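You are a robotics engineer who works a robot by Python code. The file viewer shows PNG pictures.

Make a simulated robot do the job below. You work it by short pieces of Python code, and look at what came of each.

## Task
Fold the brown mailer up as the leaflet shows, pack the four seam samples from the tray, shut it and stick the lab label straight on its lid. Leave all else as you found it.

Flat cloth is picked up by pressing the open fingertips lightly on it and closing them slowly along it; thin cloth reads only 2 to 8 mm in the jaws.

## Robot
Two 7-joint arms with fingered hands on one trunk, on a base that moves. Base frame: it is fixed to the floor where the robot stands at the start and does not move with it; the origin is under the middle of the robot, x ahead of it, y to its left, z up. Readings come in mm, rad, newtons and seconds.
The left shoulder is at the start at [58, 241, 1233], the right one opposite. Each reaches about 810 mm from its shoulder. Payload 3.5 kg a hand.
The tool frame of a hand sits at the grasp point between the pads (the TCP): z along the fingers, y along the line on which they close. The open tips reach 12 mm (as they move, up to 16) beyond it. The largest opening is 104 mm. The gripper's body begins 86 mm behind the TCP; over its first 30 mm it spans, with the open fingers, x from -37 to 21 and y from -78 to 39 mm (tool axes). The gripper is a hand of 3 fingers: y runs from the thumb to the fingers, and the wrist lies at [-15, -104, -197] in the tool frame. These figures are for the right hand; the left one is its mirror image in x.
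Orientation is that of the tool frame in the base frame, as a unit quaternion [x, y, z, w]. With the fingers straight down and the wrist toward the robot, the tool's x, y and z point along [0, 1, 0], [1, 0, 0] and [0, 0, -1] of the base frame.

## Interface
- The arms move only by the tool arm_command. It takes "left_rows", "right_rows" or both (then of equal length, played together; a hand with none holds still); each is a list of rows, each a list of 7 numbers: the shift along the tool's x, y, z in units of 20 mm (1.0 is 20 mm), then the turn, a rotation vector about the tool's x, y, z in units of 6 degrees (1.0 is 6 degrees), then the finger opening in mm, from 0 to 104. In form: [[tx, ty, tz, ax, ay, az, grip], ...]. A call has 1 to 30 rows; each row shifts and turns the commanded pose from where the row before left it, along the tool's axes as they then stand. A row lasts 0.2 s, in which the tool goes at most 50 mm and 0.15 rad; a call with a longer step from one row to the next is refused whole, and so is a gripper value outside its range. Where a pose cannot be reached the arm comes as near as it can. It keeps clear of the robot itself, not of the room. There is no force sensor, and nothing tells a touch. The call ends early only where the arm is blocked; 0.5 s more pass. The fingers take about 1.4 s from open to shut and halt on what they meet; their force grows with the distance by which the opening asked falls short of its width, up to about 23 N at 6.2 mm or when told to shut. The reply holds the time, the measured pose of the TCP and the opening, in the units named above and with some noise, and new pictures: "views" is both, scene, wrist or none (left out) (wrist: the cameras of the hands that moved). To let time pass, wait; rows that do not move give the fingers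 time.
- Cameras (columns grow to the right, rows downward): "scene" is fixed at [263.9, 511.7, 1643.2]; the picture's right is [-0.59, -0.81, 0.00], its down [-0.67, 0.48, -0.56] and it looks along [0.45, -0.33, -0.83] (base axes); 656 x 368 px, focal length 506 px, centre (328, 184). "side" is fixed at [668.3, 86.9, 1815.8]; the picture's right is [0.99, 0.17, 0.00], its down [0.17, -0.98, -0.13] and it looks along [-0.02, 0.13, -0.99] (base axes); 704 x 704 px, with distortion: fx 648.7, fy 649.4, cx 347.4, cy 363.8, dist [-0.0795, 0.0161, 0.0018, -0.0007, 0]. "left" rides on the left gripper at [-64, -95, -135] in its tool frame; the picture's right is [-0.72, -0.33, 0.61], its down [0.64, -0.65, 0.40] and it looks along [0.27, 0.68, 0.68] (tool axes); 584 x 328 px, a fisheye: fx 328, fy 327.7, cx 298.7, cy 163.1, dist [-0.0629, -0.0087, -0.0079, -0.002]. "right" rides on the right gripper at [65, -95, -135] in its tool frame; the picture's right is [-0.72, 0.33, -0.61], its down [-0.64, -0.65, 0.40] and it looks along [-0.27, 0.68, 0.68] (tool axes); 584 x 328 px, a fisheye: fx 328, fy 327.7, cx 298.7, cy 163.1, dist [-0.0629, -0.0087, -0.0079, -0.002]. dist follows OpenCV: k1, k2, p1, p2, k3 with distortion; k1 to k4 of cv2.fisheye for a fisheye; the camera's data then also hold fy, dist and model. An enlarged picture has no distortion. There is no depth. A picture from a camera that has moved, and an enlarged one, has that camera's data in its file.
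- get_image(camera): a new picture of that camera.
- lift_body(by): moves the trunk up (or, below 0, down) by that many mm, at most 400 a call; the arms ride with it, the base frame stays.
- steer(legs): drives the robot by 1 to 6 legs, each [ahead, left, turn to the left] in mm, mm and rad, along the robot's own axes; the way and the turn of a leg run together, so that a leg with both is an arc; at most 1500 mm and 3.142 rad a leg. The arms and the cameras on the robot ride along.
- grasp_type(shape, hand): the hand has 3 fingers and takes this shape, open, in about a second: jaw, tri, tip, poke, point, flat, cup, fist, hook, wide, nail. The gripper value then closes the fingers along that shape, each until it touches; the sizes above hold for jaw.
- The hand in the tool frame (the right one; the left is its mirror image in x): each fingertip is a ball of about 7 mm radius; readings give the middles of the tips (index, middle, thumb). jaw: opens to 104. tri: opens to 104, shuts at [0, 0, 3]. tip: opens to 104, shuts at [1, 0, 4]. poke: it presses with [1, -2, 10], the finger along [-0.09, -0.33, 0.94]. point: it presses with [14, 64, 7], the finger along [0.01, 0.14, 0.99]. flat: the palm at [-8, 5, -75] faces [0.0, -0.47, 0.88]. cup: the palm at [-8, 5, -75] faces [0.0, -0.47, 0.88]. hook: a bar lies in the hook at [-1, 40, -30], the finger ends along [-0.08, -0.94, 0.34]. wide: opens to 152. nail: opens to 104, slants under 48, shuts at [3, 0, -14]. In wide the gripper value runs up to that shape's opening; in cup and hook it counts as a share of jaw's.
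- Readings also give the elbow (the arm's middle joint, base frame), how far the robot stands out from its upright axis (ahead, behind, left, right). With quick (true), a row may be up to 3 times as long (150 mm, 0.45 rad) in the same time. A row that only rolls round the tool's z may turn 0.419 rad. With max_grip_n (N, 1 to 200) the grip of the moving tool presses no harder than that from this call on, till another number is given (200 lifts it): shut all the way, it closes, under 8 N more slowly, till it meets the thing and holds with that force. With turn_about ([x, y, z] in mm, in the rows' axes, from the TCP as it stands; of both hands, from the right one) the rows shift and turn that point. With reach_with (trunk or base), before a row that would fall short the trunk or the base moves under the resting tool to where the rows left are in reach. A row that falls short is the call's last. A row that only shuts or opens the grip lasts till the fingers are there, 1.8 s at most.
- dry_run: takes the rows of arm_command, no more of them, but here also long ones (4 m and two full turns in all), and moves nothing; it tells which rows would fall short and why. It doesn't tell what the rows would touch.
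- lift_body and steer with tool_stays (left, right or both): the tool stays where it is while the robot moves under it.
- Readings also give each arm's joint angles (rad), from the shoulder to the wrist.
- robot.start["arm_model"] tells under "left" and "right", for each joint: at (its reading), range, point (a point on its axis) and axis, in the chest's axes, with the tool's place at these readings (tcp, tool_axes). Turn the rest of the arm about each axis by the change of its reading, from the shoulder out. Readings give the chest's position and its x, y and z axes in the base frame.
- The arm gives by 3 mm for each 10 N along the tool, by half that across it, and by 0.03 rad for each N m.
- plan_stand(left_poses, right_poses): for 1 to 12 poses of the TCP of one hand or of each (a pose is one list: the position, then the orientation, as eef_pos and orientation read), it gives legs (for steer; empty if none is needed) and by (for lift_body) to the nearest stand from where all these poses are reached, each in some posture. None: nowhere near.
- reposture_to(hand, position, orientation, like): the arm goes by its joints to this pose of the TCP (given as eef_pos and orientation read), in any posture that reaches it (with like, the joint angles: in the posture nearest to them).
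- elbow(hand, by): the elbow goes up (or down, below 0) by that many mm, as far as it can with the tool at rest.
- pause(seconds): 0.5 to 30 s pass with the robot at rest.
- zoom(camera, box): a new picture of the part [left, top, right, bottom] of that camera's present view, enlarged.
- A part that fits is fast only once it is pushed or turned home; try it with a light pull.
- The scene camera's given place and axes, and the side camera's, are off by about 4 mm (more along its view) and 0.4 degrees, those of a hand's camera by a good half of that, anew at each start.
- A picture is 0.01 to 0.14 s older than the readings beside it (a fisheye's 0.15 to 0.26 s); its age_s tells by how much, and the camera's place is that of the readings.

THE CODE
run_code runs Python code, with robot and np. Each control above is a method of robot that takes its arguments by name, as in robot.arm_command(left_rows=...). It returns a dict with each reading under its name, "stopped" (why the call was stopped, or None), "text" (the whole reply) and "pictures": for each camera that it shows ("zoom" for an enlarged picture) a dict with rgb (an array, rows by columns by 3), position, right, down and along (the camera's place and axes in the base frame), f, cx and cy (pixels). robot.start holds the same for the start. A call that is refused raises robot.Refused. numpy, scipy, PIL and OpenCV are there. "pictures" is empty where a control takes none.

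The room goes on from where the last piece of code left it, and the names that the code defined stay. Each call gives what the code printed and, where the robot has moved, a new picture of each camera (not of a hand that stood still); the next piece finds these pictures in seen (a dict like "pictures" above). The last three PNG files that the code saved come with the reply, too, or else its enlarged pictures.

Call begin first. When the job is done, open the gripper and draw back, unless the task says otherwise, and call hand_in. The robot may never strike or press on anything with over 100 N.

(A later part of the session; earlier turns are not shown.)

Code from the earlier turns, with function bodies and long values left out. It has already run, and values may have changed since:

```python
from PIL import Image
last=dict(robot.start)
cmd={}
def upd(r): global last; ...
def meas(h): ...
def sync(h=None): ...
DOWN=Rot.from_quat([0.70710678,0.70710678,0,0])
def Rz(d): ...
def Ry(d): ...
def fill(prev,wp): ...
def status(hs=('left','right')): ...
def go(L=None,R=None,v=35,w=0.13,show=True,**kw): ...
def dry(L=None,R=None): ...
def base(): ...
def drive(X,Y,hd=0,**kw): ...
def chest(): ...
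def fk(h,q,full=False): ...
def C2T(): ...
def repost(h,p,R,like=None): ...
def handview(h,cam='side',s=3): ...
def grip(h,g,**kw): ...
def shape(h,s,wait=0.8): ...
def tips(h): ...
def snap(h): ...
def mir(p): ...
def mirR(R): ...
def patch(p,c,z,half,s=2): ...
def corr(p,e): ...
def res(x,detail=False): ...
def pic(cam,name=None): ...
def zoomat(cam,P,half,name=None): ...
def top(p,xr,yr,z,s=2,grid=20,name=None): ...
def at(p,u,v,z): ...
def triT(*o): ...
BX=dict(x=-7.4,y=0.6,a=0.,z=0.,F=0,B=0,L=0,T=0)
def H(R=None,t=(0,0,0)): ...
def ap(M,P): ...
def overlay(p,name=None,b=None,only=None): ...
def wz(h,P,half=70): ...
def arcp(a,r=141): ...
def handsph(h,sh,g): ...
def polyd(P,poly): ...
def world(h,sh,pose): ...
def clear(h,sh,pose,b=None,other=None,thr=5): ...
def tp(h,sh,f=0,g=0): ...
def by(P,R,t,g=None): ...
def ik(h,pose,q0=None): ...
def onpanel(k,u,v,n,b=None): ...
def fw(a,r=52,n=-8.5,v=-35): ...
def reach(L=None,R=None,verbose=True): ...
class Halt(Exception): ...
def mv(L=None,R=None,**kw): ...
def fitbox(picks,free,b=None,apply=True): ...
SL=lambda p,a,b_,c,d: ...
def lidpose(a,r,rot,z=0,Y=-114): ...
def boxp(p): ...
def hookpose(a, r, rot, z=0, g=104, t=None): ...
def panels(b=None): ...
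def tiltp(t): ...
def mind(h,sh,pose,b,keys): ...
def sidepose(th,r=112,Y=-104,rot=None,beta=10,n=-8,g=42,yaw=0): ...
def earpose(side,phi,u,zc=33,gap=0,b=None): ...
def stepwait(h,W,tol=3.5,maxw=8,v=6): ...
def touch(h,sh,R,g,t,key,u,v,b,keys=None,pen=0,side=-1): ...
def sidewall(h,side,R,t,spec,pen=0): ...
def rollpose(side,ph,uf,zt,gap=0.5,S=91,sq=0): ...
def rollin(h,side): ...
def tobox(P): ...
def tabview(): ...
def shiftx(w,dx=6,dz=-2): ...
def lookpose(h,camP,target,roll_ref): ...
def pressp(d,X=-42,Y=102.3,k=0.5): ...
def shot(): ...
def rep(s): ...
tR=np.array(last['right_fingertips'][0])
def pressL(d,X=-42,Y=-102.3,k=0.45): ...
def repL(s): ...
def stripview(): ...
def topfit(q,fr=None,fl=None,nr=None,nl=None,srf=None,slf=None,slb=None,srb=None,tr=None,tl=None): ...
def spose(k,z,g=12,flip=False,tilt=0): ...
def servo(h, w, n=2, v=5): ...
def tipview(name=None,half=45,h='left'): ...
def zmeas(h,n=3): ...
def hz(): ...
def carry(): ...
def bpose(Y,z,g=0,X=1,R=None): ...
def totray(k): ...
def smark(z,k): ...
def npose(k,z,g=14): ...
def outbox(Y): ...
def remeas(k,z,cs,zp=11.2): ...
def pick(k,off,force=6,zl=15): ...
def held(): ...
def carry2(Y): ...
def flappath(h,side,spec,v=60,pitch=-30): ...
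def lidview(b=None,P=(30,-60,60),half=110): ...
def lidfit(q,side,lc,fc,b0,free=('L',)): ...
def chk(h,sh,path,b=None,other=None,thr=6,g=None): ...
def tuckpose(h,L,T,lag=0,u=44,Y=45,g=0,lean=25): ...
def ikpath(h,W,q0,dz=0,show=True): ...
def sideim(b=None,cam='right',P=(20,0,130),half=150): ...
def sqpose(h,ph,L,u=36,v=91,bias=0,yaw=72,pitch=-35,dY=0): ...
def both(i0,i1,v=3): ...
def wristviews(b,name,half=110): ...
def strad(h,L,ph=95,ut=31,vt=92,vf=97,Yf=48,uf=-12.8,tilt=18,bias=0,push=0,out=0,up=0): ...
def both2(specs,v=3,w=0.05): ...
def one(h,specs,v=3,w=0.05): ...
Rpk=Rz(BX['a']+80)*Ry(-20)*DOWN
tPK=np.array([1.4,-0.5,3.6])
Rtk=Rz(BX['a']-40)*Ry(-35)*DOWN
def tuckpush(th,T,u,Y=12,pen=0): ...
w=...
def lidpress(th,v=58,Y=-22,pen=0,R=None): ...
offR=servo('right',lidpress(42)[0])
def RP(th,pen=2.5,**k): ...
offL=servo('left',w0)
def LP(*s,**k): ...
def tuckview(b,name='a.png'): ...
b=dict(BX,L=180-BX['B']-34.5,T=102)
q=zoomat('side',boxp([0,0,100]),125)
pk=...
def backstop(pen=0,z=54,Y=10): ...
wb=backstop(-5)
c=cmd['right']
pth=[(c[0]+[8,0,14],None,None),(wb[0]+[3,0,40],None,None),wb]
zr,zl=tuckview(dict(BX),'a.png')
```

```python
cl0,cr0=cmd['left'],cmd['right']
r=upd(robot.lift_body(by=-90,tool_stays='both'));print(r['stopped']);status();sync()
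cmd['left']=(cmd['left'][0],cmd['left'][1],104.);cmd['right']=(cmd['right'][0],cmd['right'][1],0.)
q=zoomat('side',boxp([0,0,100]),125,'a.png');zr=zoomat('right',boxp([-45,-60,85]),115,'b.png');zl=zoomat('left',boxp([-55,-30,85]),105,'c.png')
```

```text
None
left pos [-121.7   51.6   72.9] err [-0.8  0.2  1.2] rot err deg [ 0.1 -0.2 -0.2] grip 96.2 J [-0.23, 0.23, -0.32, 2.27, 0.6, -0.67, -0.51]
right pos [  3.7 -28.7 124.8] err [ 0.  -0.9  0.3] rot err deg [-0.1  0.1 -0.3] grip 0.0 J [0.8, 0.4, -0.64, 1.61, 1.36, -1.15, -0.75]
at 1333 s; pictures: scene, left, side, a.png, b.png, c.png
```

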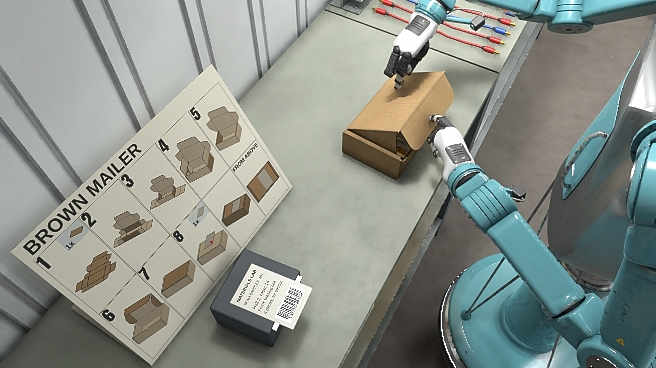

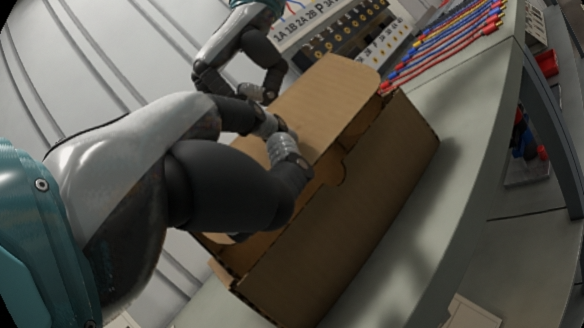

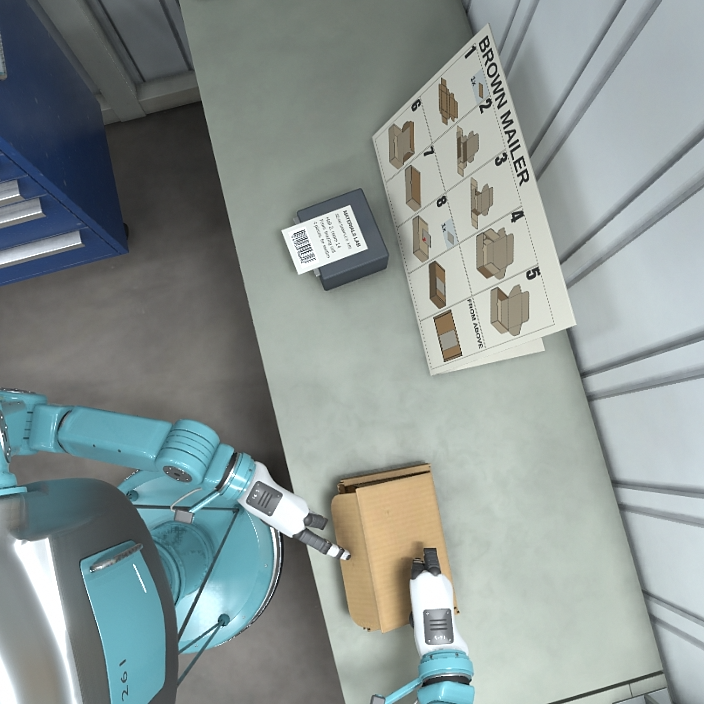

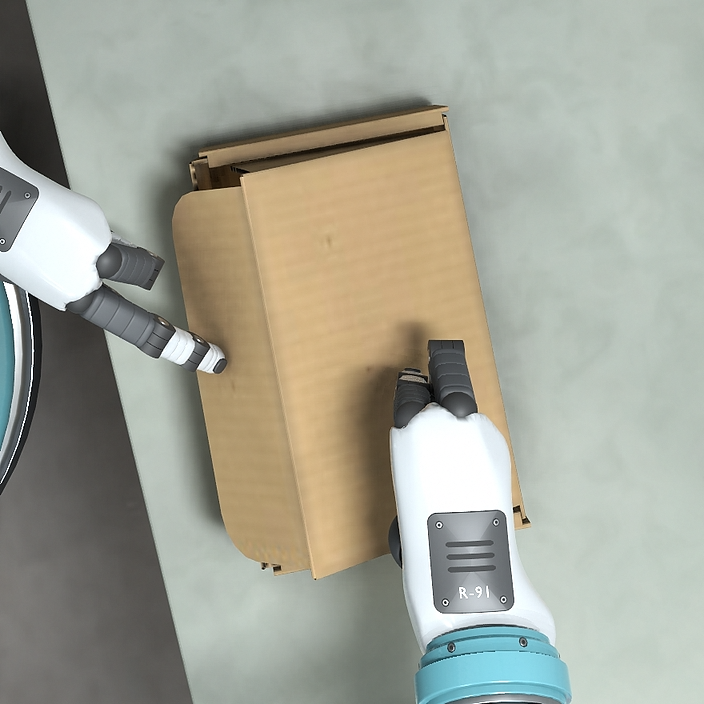

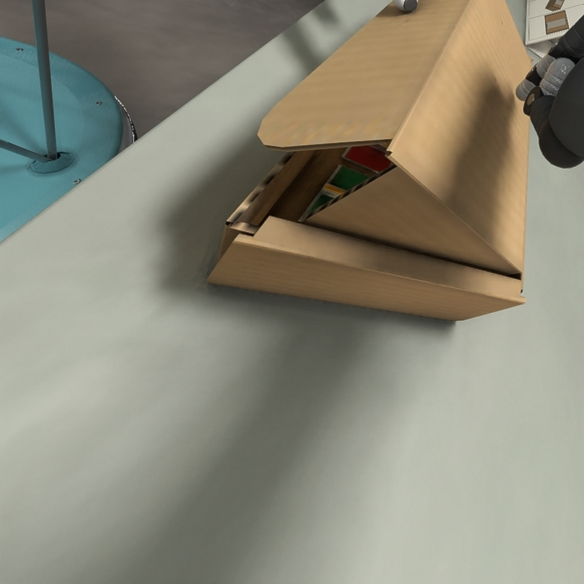

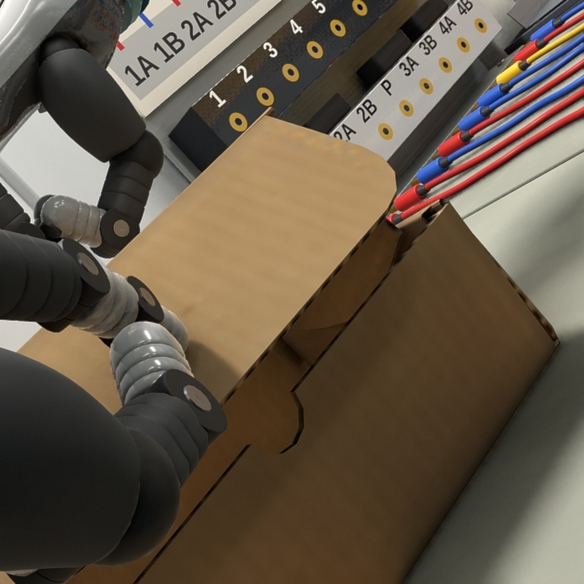

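```python
pk=topfit(q,(263,568),(190,163),None,None,(275,576),(198,153),(447,107),(530,524))+[(q,'L',(130.5,-98.2,0),(315,579)),(q,'L',(130.5,98.2,0),(242,176)),(q,'L',(0,98.2,0),(446,130)),
 (zr,'L',(130.5,-98.2,0),(389,152)),(zr,'LFr',(58.5,102,0),(305,216)),(zr,'T',(62,-73,0),(258,134)),(zr,'Sr',(68.5,68.2,-.7),(524,301)),(zr,'Sr',(0,-68.2,-.7),(207,281)),(zl,'L',(130.5,-98.2,0),(269,110)),(zl,'F',(68,105.5,0),(443,202)),(zl,'F',(0,105.5,0),(558,341))]
BX.update(T=82,x=-17)
fitbox(pk,['x','y','a','L','B','T','F'])
def state():
    print('theta',round(180-BX['B']-BX['L'],1),'T',BX['T'],'tuck tip',tobox(onpanel('T',62,0,0)),'wall top inner',tobox(onpanel('F',68,0,.75)))
    for h,k,t in (('right','B',tPK),('left','T',np.array([-13.5,61.5,1]))):
        p,R=meas(h)[:2];print(h,ap(np.linalg.inv(panels()[k][0]),p+R.apply(t)))
state()
wb=backstop(-5);c=cmd['right']
pth=[(wb[0]+[3,0,45],None,None),wb]
chk('right','poke',pth,other=('point',meas('left')[:2]+(104,)),thr=3)
mv(R=pth,v=8);offR=servo('right',wb);print(offR)
w=backstop(0.5);mv(R=[(w[0]+offR,w[1],0)],v=2)
q=zoomat('side',boxp([0,0,100]),125);overlay(q,'b.png',only=['L','T','B','F','Sl','Sr'])
```

```text
{'x': -13.9, 'y': -7.5, 'a': -3.6, 'L': 60.5, 'B': 90.1, 'T': 77.9, 'F': 84.7} res [  1.  -0.   0.   0.  -0.  -2.  -0.   2.   0.   0.   1.  -0.   2.  -0.  -1.  -1.   2.  -2.  -3.   1.  -1.   6.  13. -29.  -0.  -4.  -2.  -3.   1.
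  -6.   0.  -5.  -9.  -1.]
theta 29.4 T 77.9 tuck tip [-88.2   0.   86.4] wall top inner [-72.2  -0.   68.6]
right [120.5 -19.1  48.9]
left [40.8  9.9 -7.6]
right pos [74.5 -4.8 57.8] err [-1.4 -0.7 -0.6] rot err deg [0.1 0.  0.3] grip 0.0 J [0.94, 0.16, -0.65, 1.0, 1.42, -1.09, -1.16]
[-0.   0.6  1.3]
right pos [68.8 -3.6 59.1] err [ 0.3 -0.6 -0.6] rot err deg [0.1 0.1 0.2] grip 0.0 J [0.91, 0.18, -0.65, 1.06, 1.41, -1.09, -1.12]
at 1341 s; pictures: scene, right, left, side, b.png
```

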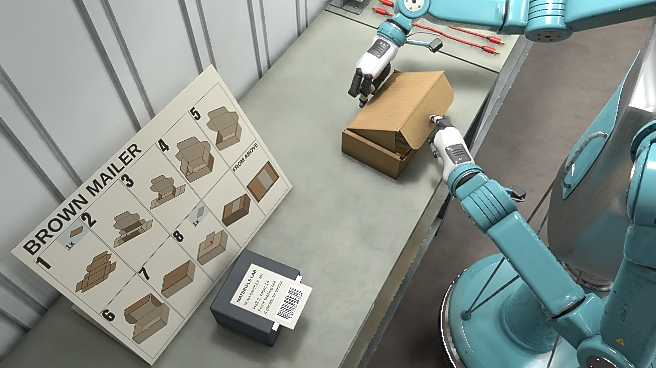

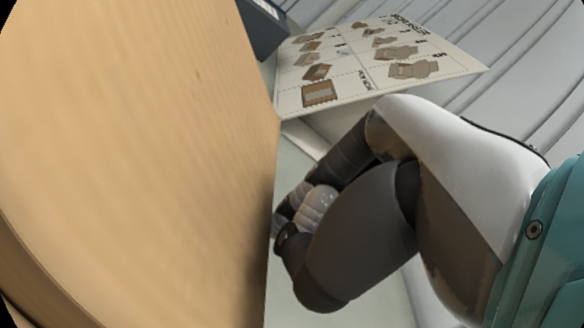

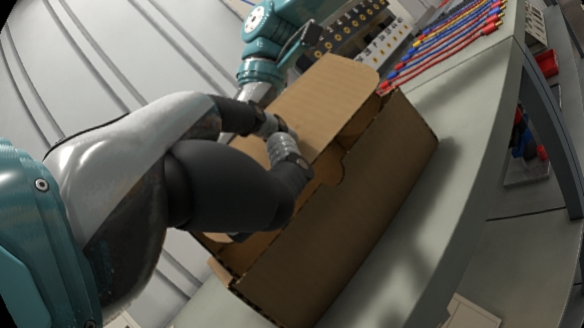

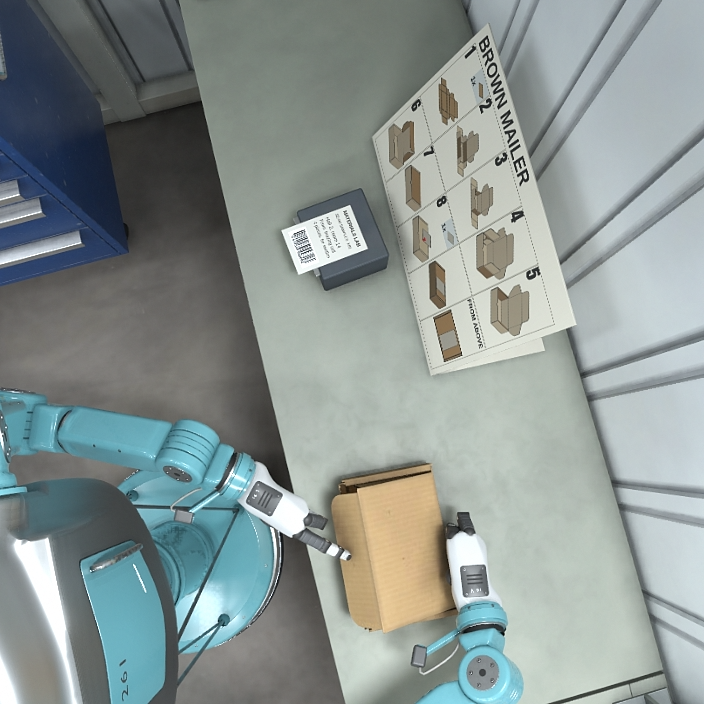

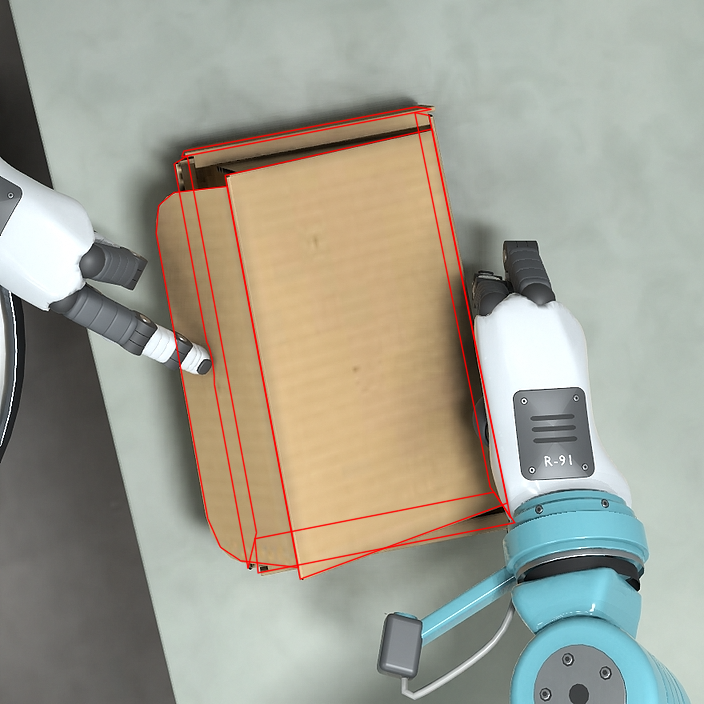

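```python
print(clear('right','poke',meas('right')[:2]+(0,),thr=20));print(tobox(tips('right')))
for yaw,lean in ((80,0),(90,0),(95,8),(90,12)):
    R=Rz(BX['a'])*Ry(lean)*Rz(yaw)*Ry(-12)*DOWN
    w=touch('right','poke',R,0,tPK,'B',54,10,BX,['B'],0)[0]
    print(yaw,lean,tobox(w[0]+R.apply(tPK)),clear('right','poke',w,thr=12),reach(None,[w],False))
```

```text
B-T2 0.4; L-T2 0.4
[[ 80.9  10.8  56.1]
 [ 89.  -11.7 101.7]
 [ 73.6  -6.   96.4]]
80 0 [75.5 10.  54.8] B-I2 0.0; L-I2 0.0 True
90 0 [76.5 10.  54.8] B-I2 0.1; L-I2 0.1 True
95 8 [75.  10.  54.8] B-I3 0.0; L-I2 0.5 True
90 12 [74.9 10.  54.8] B-I3 0.0; L-I3 1.5 True
at 1341 s; pictures: scene, side
```

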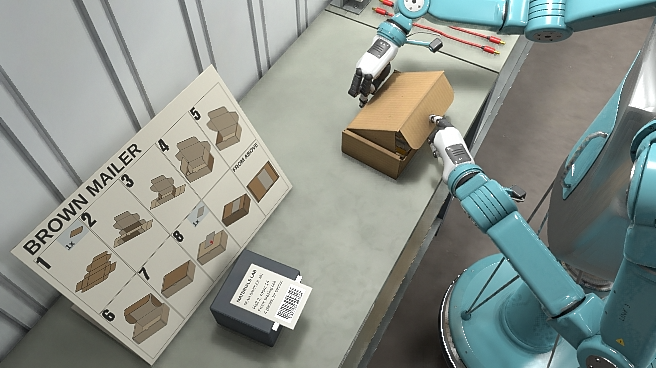

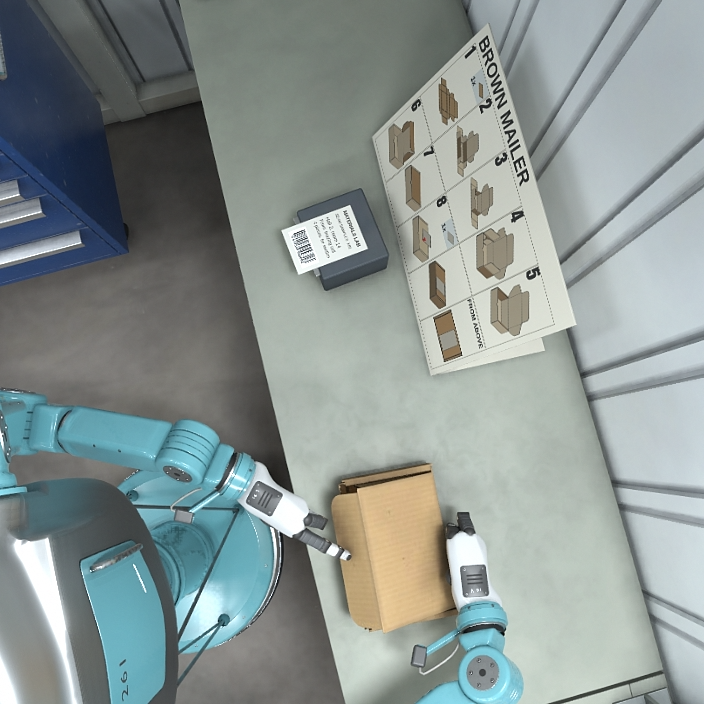

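```python
status()
print(BX)
print(offL,offR)
```

```text
left pos [-121.8   51.5   72.3] err [-0.1 -0.1 -0.6] rot err deg [-0.   0.2 -0.1] grip 0.0 J [-0.23, 0.23, -0.32, 2.27, 0.6, -0.67, -0.51]
right pos [68.8 -3.6 59.1] err [ 0.3 -0.6 -0.6] rot err deg [0.1 0.1 0.2] grip 0.0 J [0.91, 0.18, -0.65, 1.06, 1.41, -1.09, -1.12]
{'x': -13.9, 'y': -7.5, 'a': -3.6, 'z': 0.0, 'F': 84.7, 'B': 90.1, 'L': 60.5, 'T': 77.9, 'FEl': 89, 'BEl': 89, 'Sl': 90, 'Pl': 88, 'Il': 89, 'LFl': 87.5, 'FEr': 89, 'BEr': 89, 'Sr': 90, 'Pr': 88, 'Ir': 89, 'LFr': 87.5, 'tilt': 0}
[ 0.2 -0.7  0.3] [-0.   0.6  1.3]
at 1341 s; pictures: none, as the robot has not moved
```

```python
zr,zl=tuckview(BX,'a.png')
q,o=lidview(BX,(0,0,60),150)
Image.fromarray(o).save('b.png')
s=pic('scene'); 
z=zoomat('scene',boxp([-20,0,60]),170)
Image.fromarray(z['rgb']).save('c.png')
print(Rtk.as_quat() if hasattr(Rtk,'as_quat') else Rtk, Rpk.as_quat())
```

```text
[0.9 0.4 0.1 0.3] [0.1 1.  0.2 0. ]
at 1341 s; pictures: a.png, b.png, c.png
```

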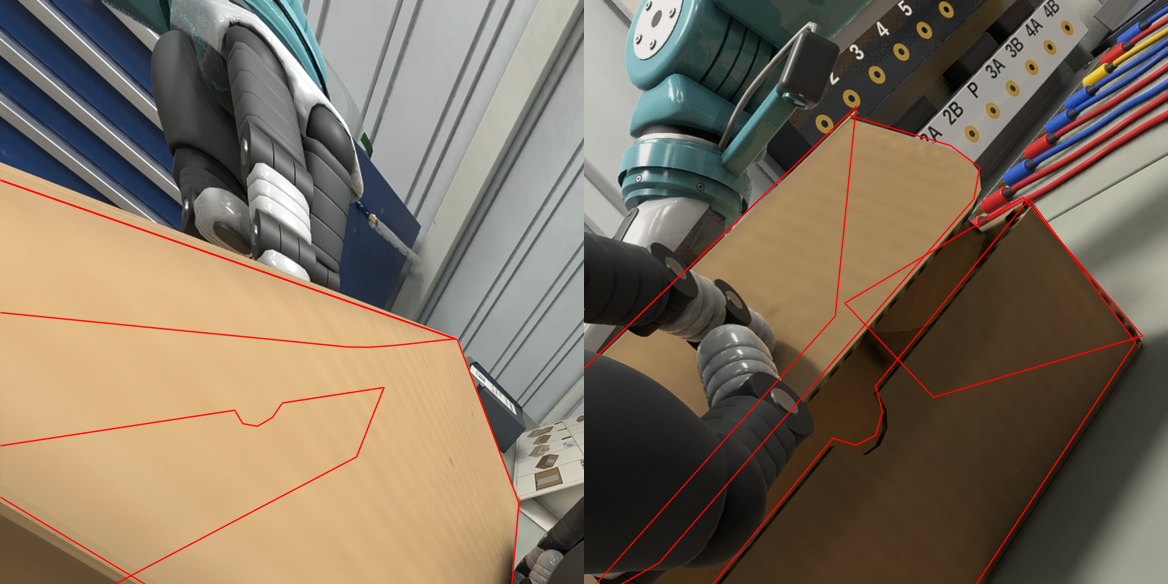

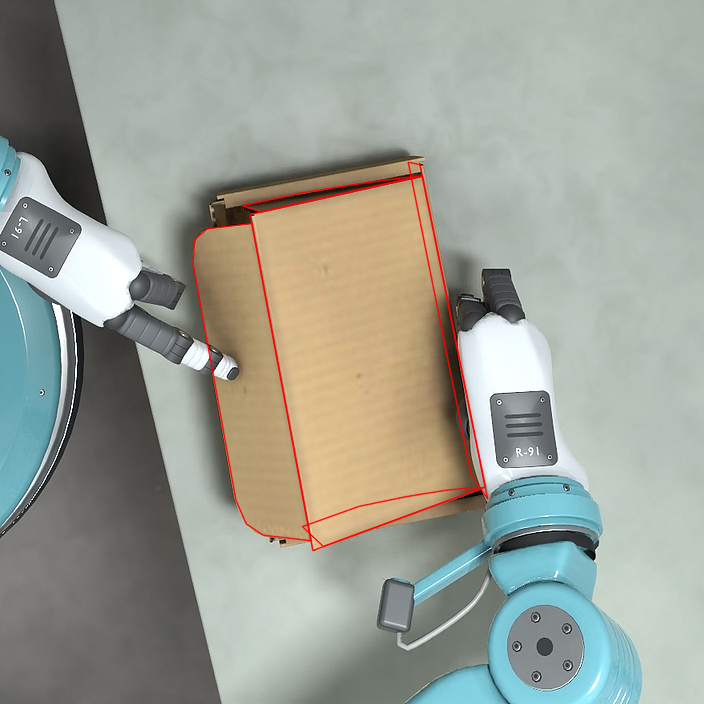

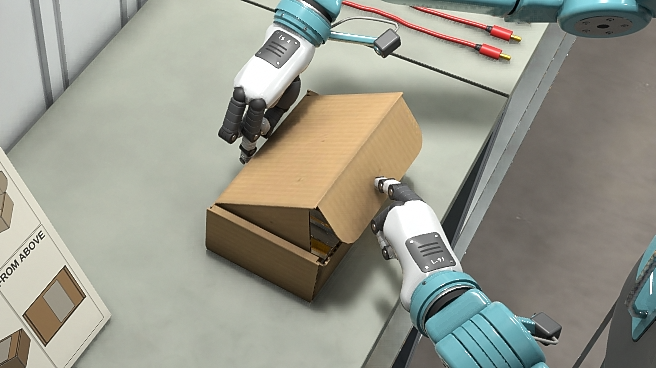

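```python
print('now',clear('right','poke',cmd['right'],BX,thr=12))
print('nowL',clear('left','point',cmd['left'],BX,thr=12))
Rb=Rz(BX['a'])*Ry(8)*Rz(95)*Ry(-12)*DOWN
w,n=touch('right','poke',Rb,0,tPK,'B',54,10,BX,['B'],0)
print(w[0],tobox(w[0]),n,clear('right','poke',w,BX,thr=12))
print(tobox(cmd['right'][0]),(Rb*cmd['right'][1].inv()).magnitude()*57.3)
chk('right','poke',[w],BX,thr=2)
print(reach(None,[w]))
```

```text
now B-T2 0.7; L-T2 0.7
nowL T-I3 0.5
[63.5 -2.5 58.2] [76.9  9.9 58.2] -8.423986376658794 B-I3 0.0; L-I2 0.5
[82.   9.6 59.7] 17.469868329937423
right [81. 10. 59.] B-T2 2.0; L-T2 2.0
right [78. 10. 59.] B-I3 1.3; L-I2 1.6
right [77. 10. 58.] B-I3 0.0; L-I2 0.5
True
at 1341 s; pictures: scene, side
```

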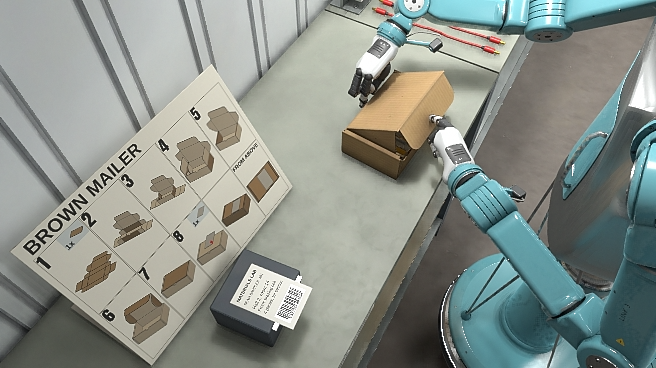

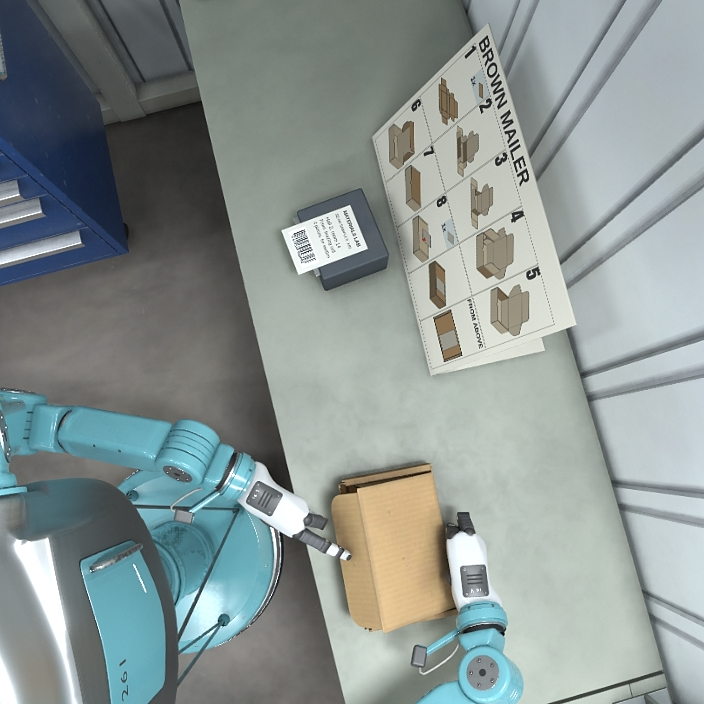

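```python
wb=(w[0]+offR,w[1],0)
mv(R=[wb],v=10,w=0.05)
p=[LP(29.5,T,41,Y=10) for T in (80,84,88,92)]
for a in p: print(tobox(a[0]).round(1),clear('left','point',a,dict(BX,T=90),thr=3))
print(tobox(cmd['left'][0]))
mv(L=p,v=6)
b=dict(BX,T=90)
zr,zl=tuckview(b,'a.png')
q,o=lidview(b,(0,0,60),150)
Image.fromarray(o).save('b.png')
```

```text
right pos [64.3 -3.3 58.9] err [ 0.8 -1.4 -0.6] rot err deg [ 0.2 -0.2  0.5] grip 0.0 J [1.23, -0.04, -0.69, 0.4, 1.48, -1.36, -1.43]
[-108.6   50.5   73.6] 
[-106.8   50.5   71.7] 
[-104.9   50.5   70. ] T-I3 1.3
[-102.9   50.5   68.5] T-I3 -1.3
[-111.3   52.2   72.9]
left pos [-113.6   49.4   67.5] err [-0.2  0.  -1. ] rot err deg [-0.5 -0.2 -0.1] grip 95.8 J [-0.21, 0.22, -0.32, 2.24, 0.6, -0.65, -0.52]
at 1345 s; pictures: scene, right, left, side, a.png, b.png
```

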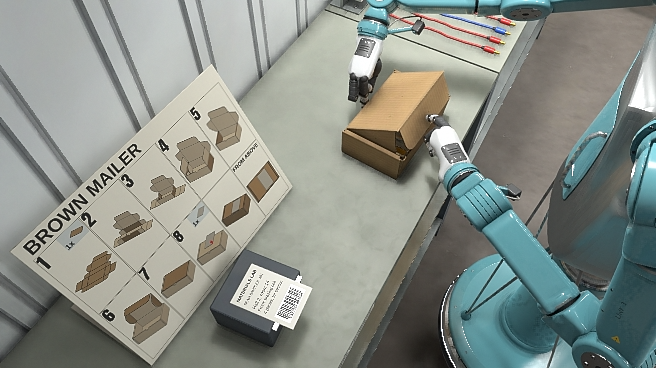

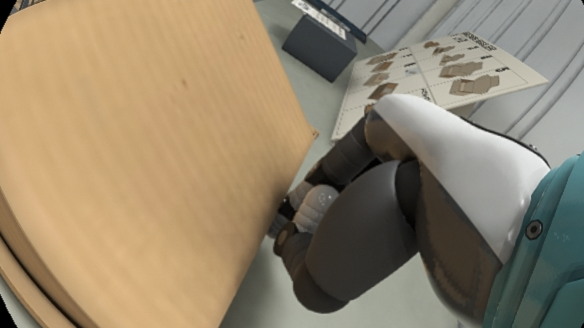

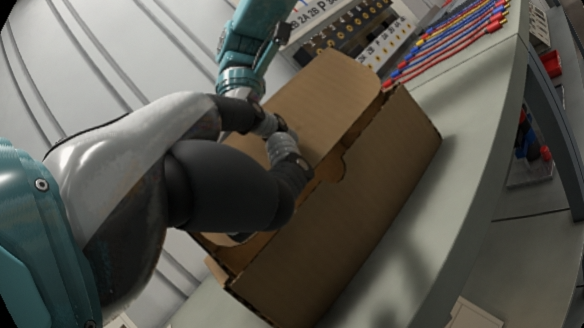

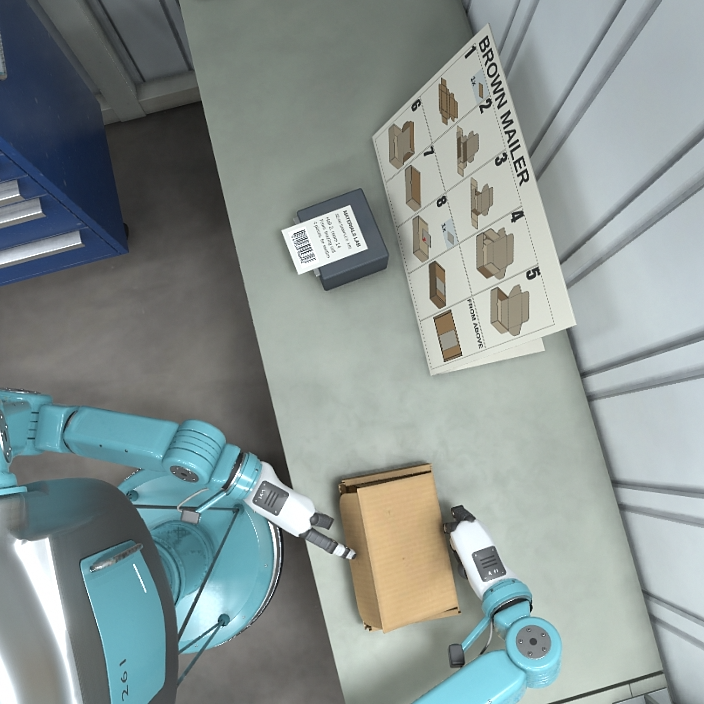

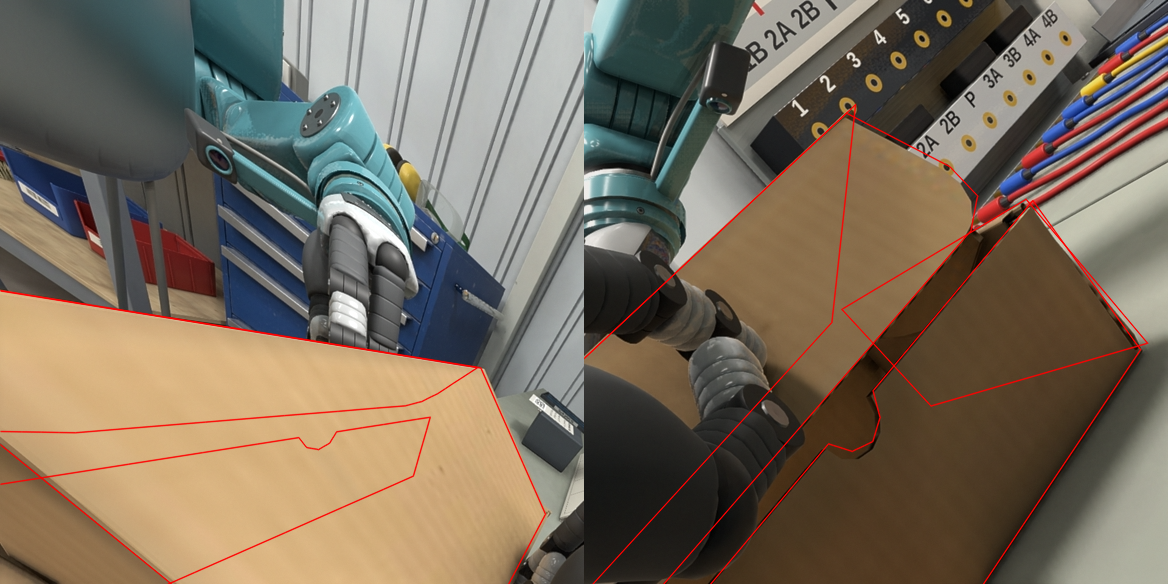

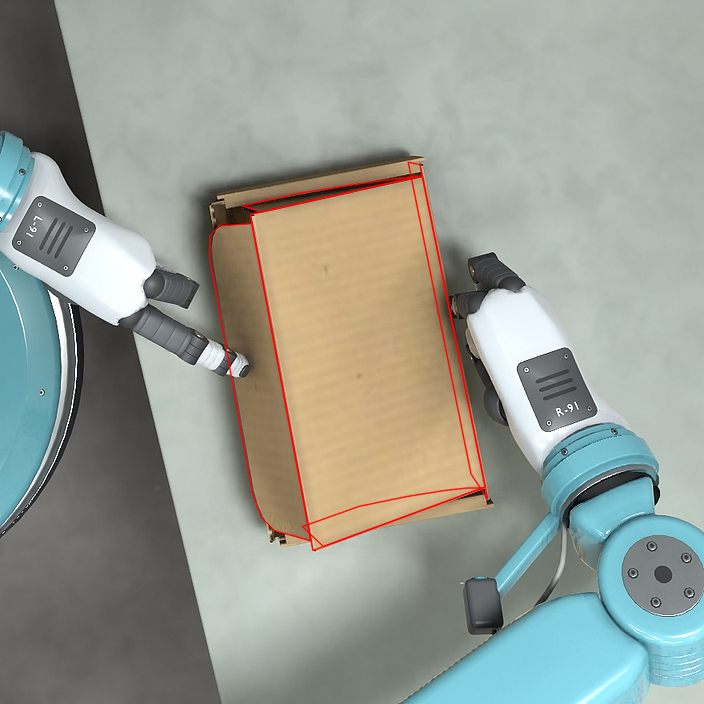

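```python
print(tips('left'))
p=[LP(29.5,T,41,Y=10) for T in (96,100,104)]
mv(L=p,v=6)
b=dict(BX,T=102)
zl=zoomat('left',boxp([-62,-30,85]),105)
q,o=lidview(b,(-40,0,80),130)
Image.fromarray(overlay(zl,b=b,only=['L','T','F','Sr'])).save('a.png')
Image.fromarray(np.hstack([q['rgb'],overlay(q,b=b,only=['L','T','F'])])).save('b.png')
z=zoomat('scene',boxp([-50,60,80]),80)
Image.fromarray(np.hstack([z['rgb'],overlay(z,b=b,only=['L','T','F'])])).save('c.png')
```

```text
[[ -85.7    5.4  104.5]
 [-135.8   82.4  110.1]
 [-117.8   29.9  107.8]]
left pos [-106.2   49.1   64.8] err [0.7 0.1 0.3] rot err deg [-0.5 -0.1 -0.1] grip 0.0 J [-0.19, 0.23, -0.33, 2.21, 0.62, -0.64, -0.52]
at 1346 s; pictures: scene, left, side, a.png, b.png, c.png
```

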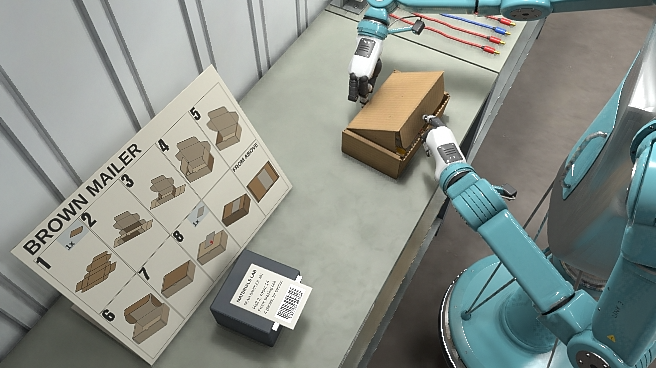

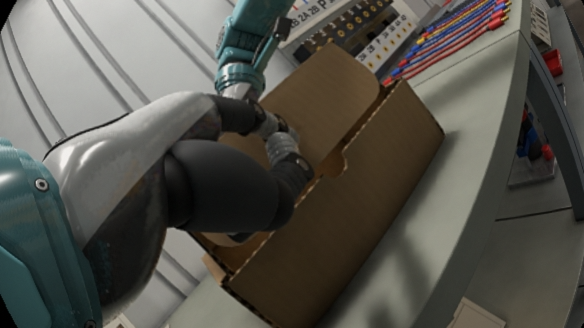

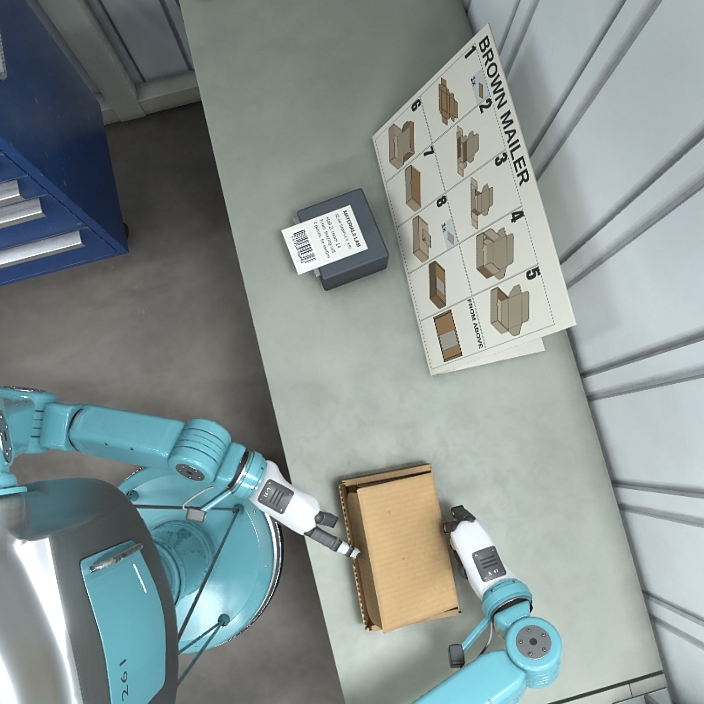

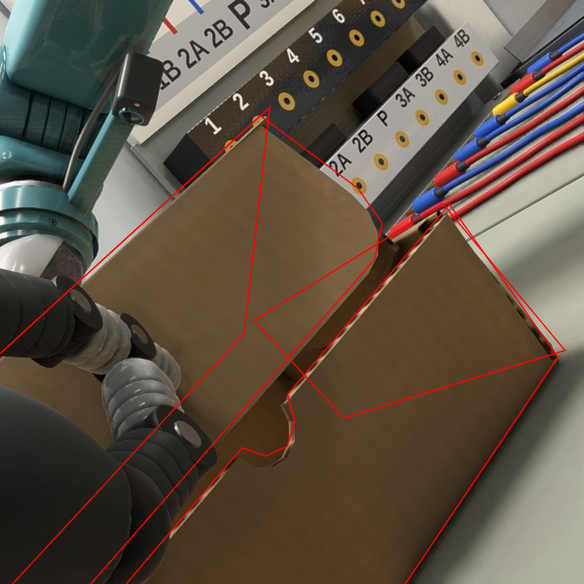

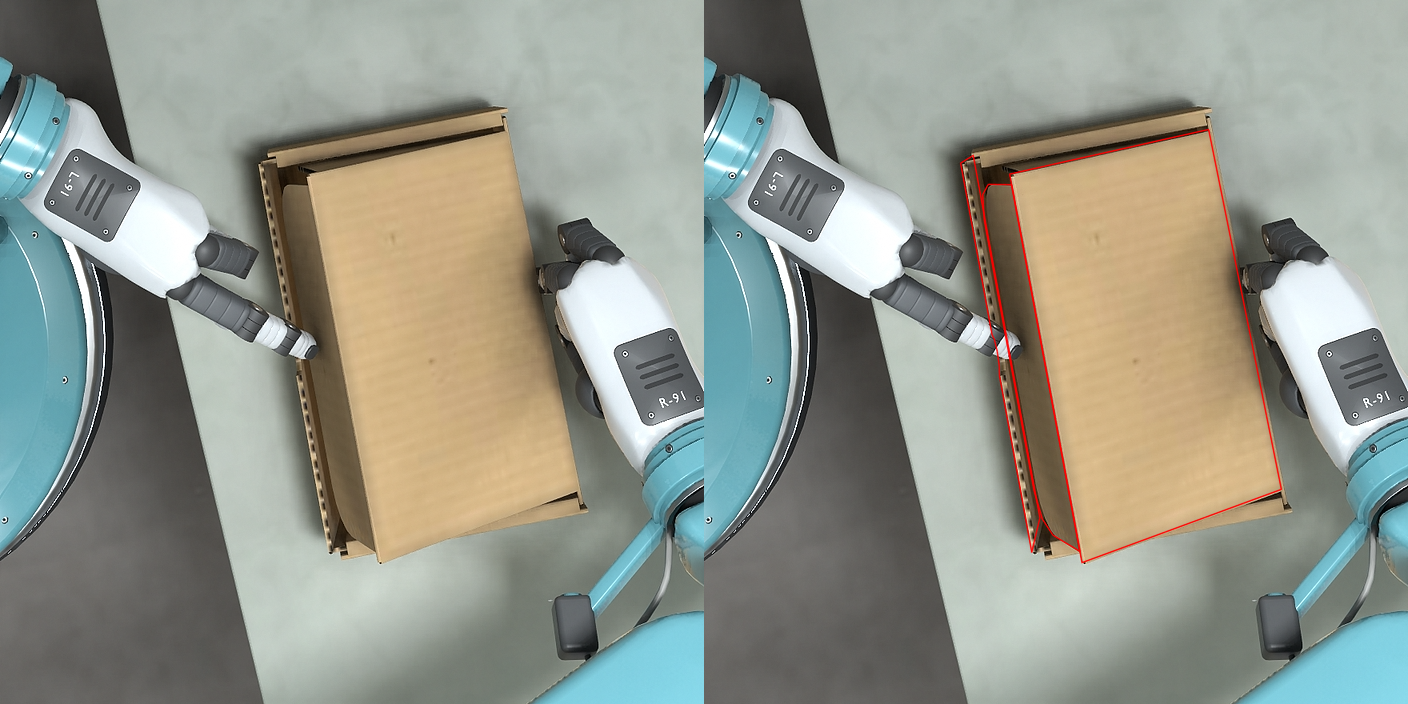

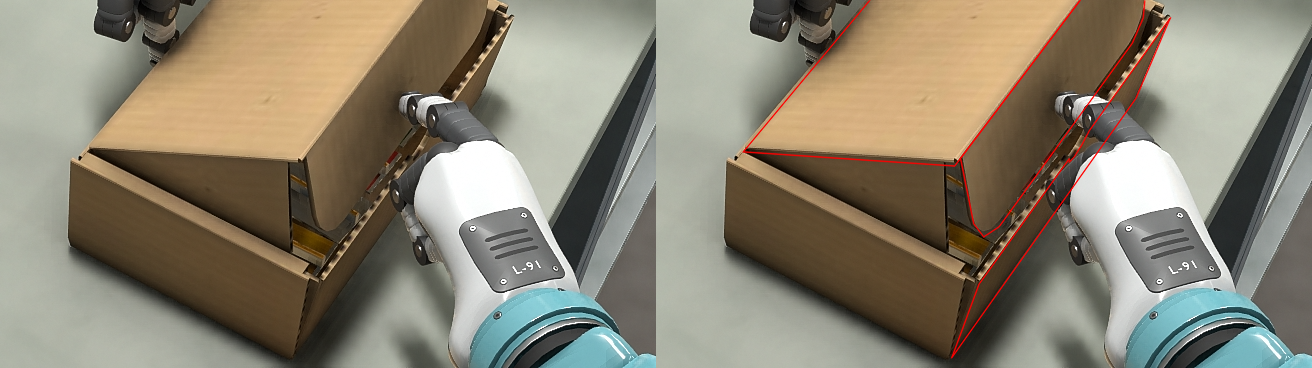

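```python
steps=[(27,104,42),(25,104,41),(23,104,39)]
p=[LP(*s,Y=10) for s in steps]
for s,a in zip(steps,p): print(tobox(a[0]).round(1),clear('left','point',a,dict(BX,T=s[1],L=180-BX['B']-s[0]),thr=8))
mv(L=p,v=6)
def look3(b):
    zl=zoomat('left',boxp([-62,-30,75]),105)
    q=zoomat('side',boxp((-20,0,70)),130)
    Image.fromarray(overlay(zl,b=b,only=['L','T','F'])).save('a.png')
    Image.fromarray(np.hstack([q['rgb'],overlay(q,b=b,only=['L','T','F'])])).save('b.png')
    z=zoomat('scene',boxp([-40,50,70]),85)
    Image.fromarray(np.hstack([z['rgb'],overlay(z,b=b,only=['L','T','F'])])).save('c.png')
    return zl,q,z
b=dict(BX,T=102,L=180-BX['B']-23.5)
_=look3(b)
```

```text
[-97.8  50.5  57.8] T-I3 -0.1
[-98.4  50.5  54.2] T-I3 -0.2
[-98.7  50.5  51.5] T-I3 -0.2
left pos [-109.9   48.7   50.4] err [-0.7 -0.4 -1.1] rot err deg [-0.3  0.1 -0.1] grip 96.0 J [-0.2, 0.24, -0.34, 2.17, 0.63, -0.59, -0.54]
at 1347 s; pictures: scene, left, side, a.png, b.png, c.png
```

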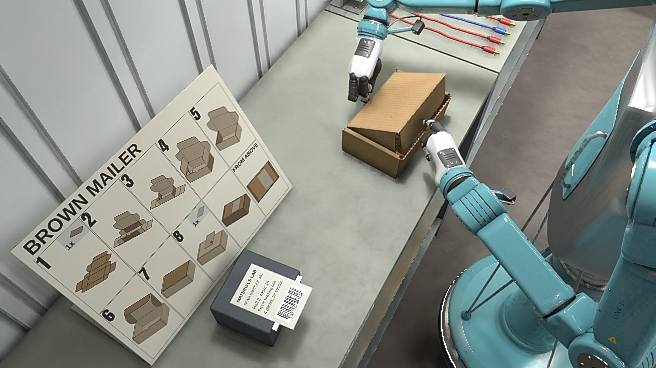

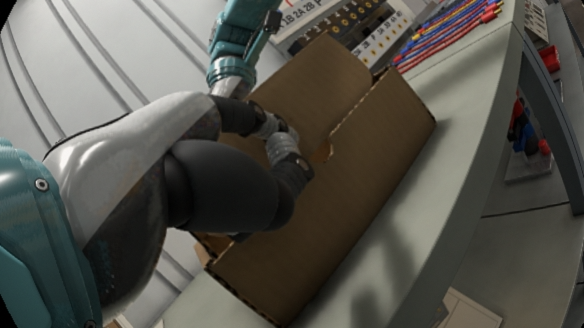

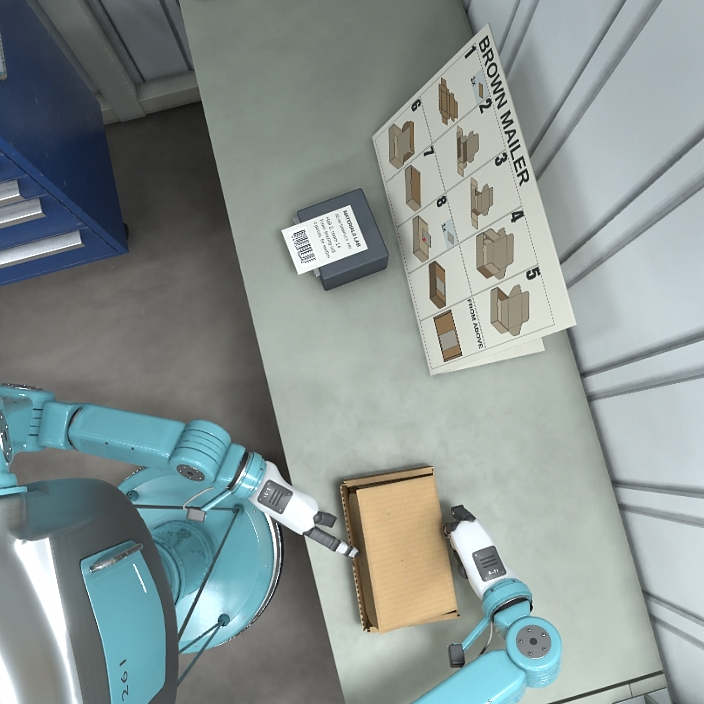

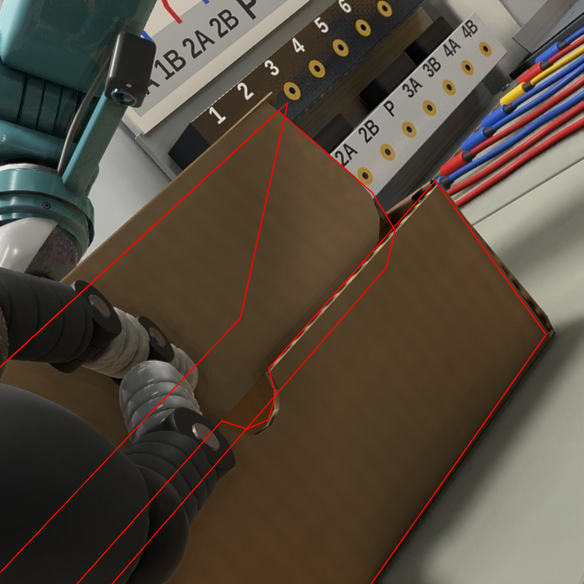

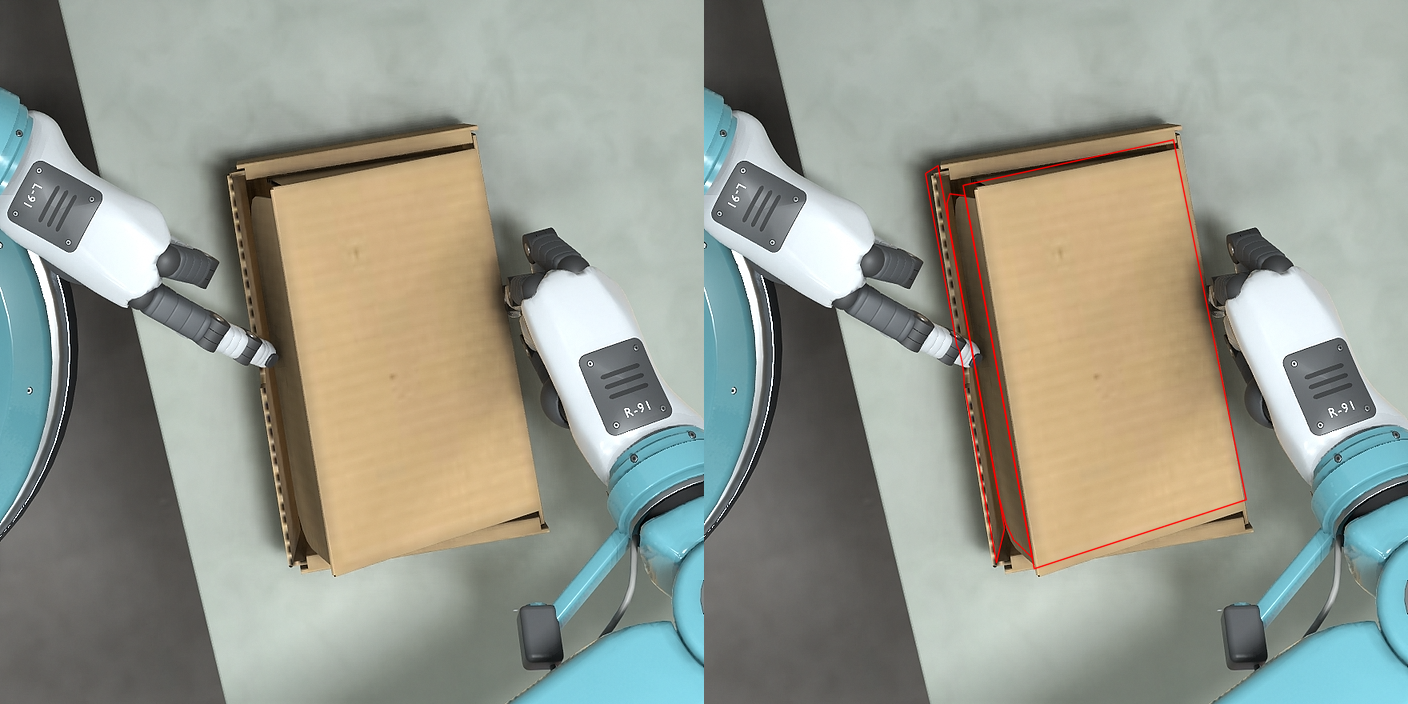

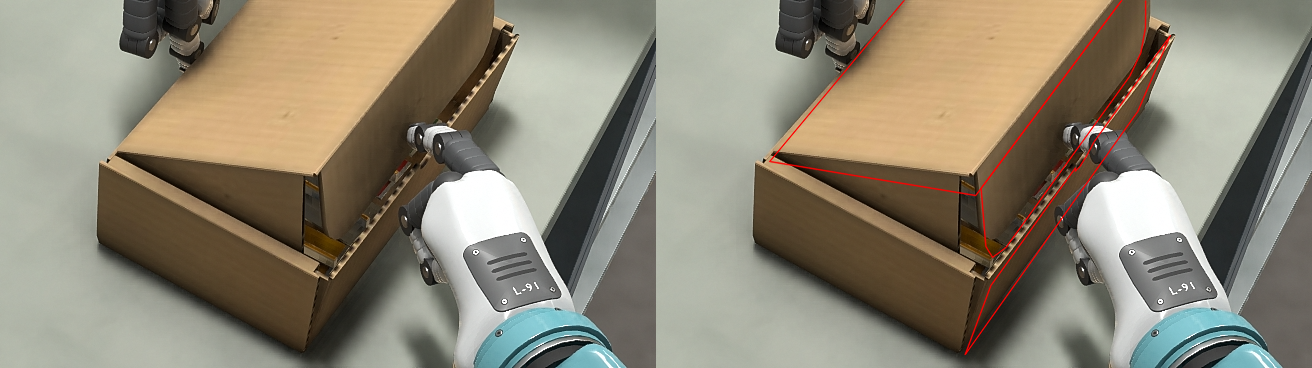

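```python
zl,q,z=_
for k in ['L','T','F','B','Sl']: print(k,np.round(panels()[k][1],1).tolist())
print(onpanel('L',130.5,98.2,0),onpanel('T',62,80,0),onpanel('F',68,100,0))
z2=zoomat('scene',boxp([-60,80,70]),45);z3=zoomat('left',boxp([-62,-70,75]),50)
Image.fromarray(z2['rgb']).save('a.png');Image.fromarray(z3['rgb']).save('b.png')
z4=pic('right');Image.fromarray(overlay(z4,b=b,only=['L','B','Sr','Sl'])).save('c.png')
```

```text
L [[0.0, -98.2], [130.5, -98.2], [130.5, 98.2], [0.0, 98.2]]
T [[0.0, -92.7], [42.0, -92.7], [56.0, -87.0], [62.0, -73.0], [62.0, 73.0], [56.0, 87.0], [42.0, 92.7], [0.0, 92.7]]
F [[0.0, -105.5], [68.0, -105.5], [68.0, -11.0], [61.0, -7.0], [58.0, 0.0], [61.0, 7.0], [68.0, 11.0], [68.0, 105.5], [0.0, 105.5]]
B [[0.0, -105.5], [68.0, -105.5], [68.0, 105.5], [0.0, 105.5]]
Sl [[0.0, -68.2], [68.5, -68.2], [68.5, 68.2], [0.0, 68.2]]
[-54.8  93.5 132.9] [-96.9  77.9  86.4] [ -93.  -102.7   68.5]
at 1347 s; pictures: a.png, b.png, c.png
```

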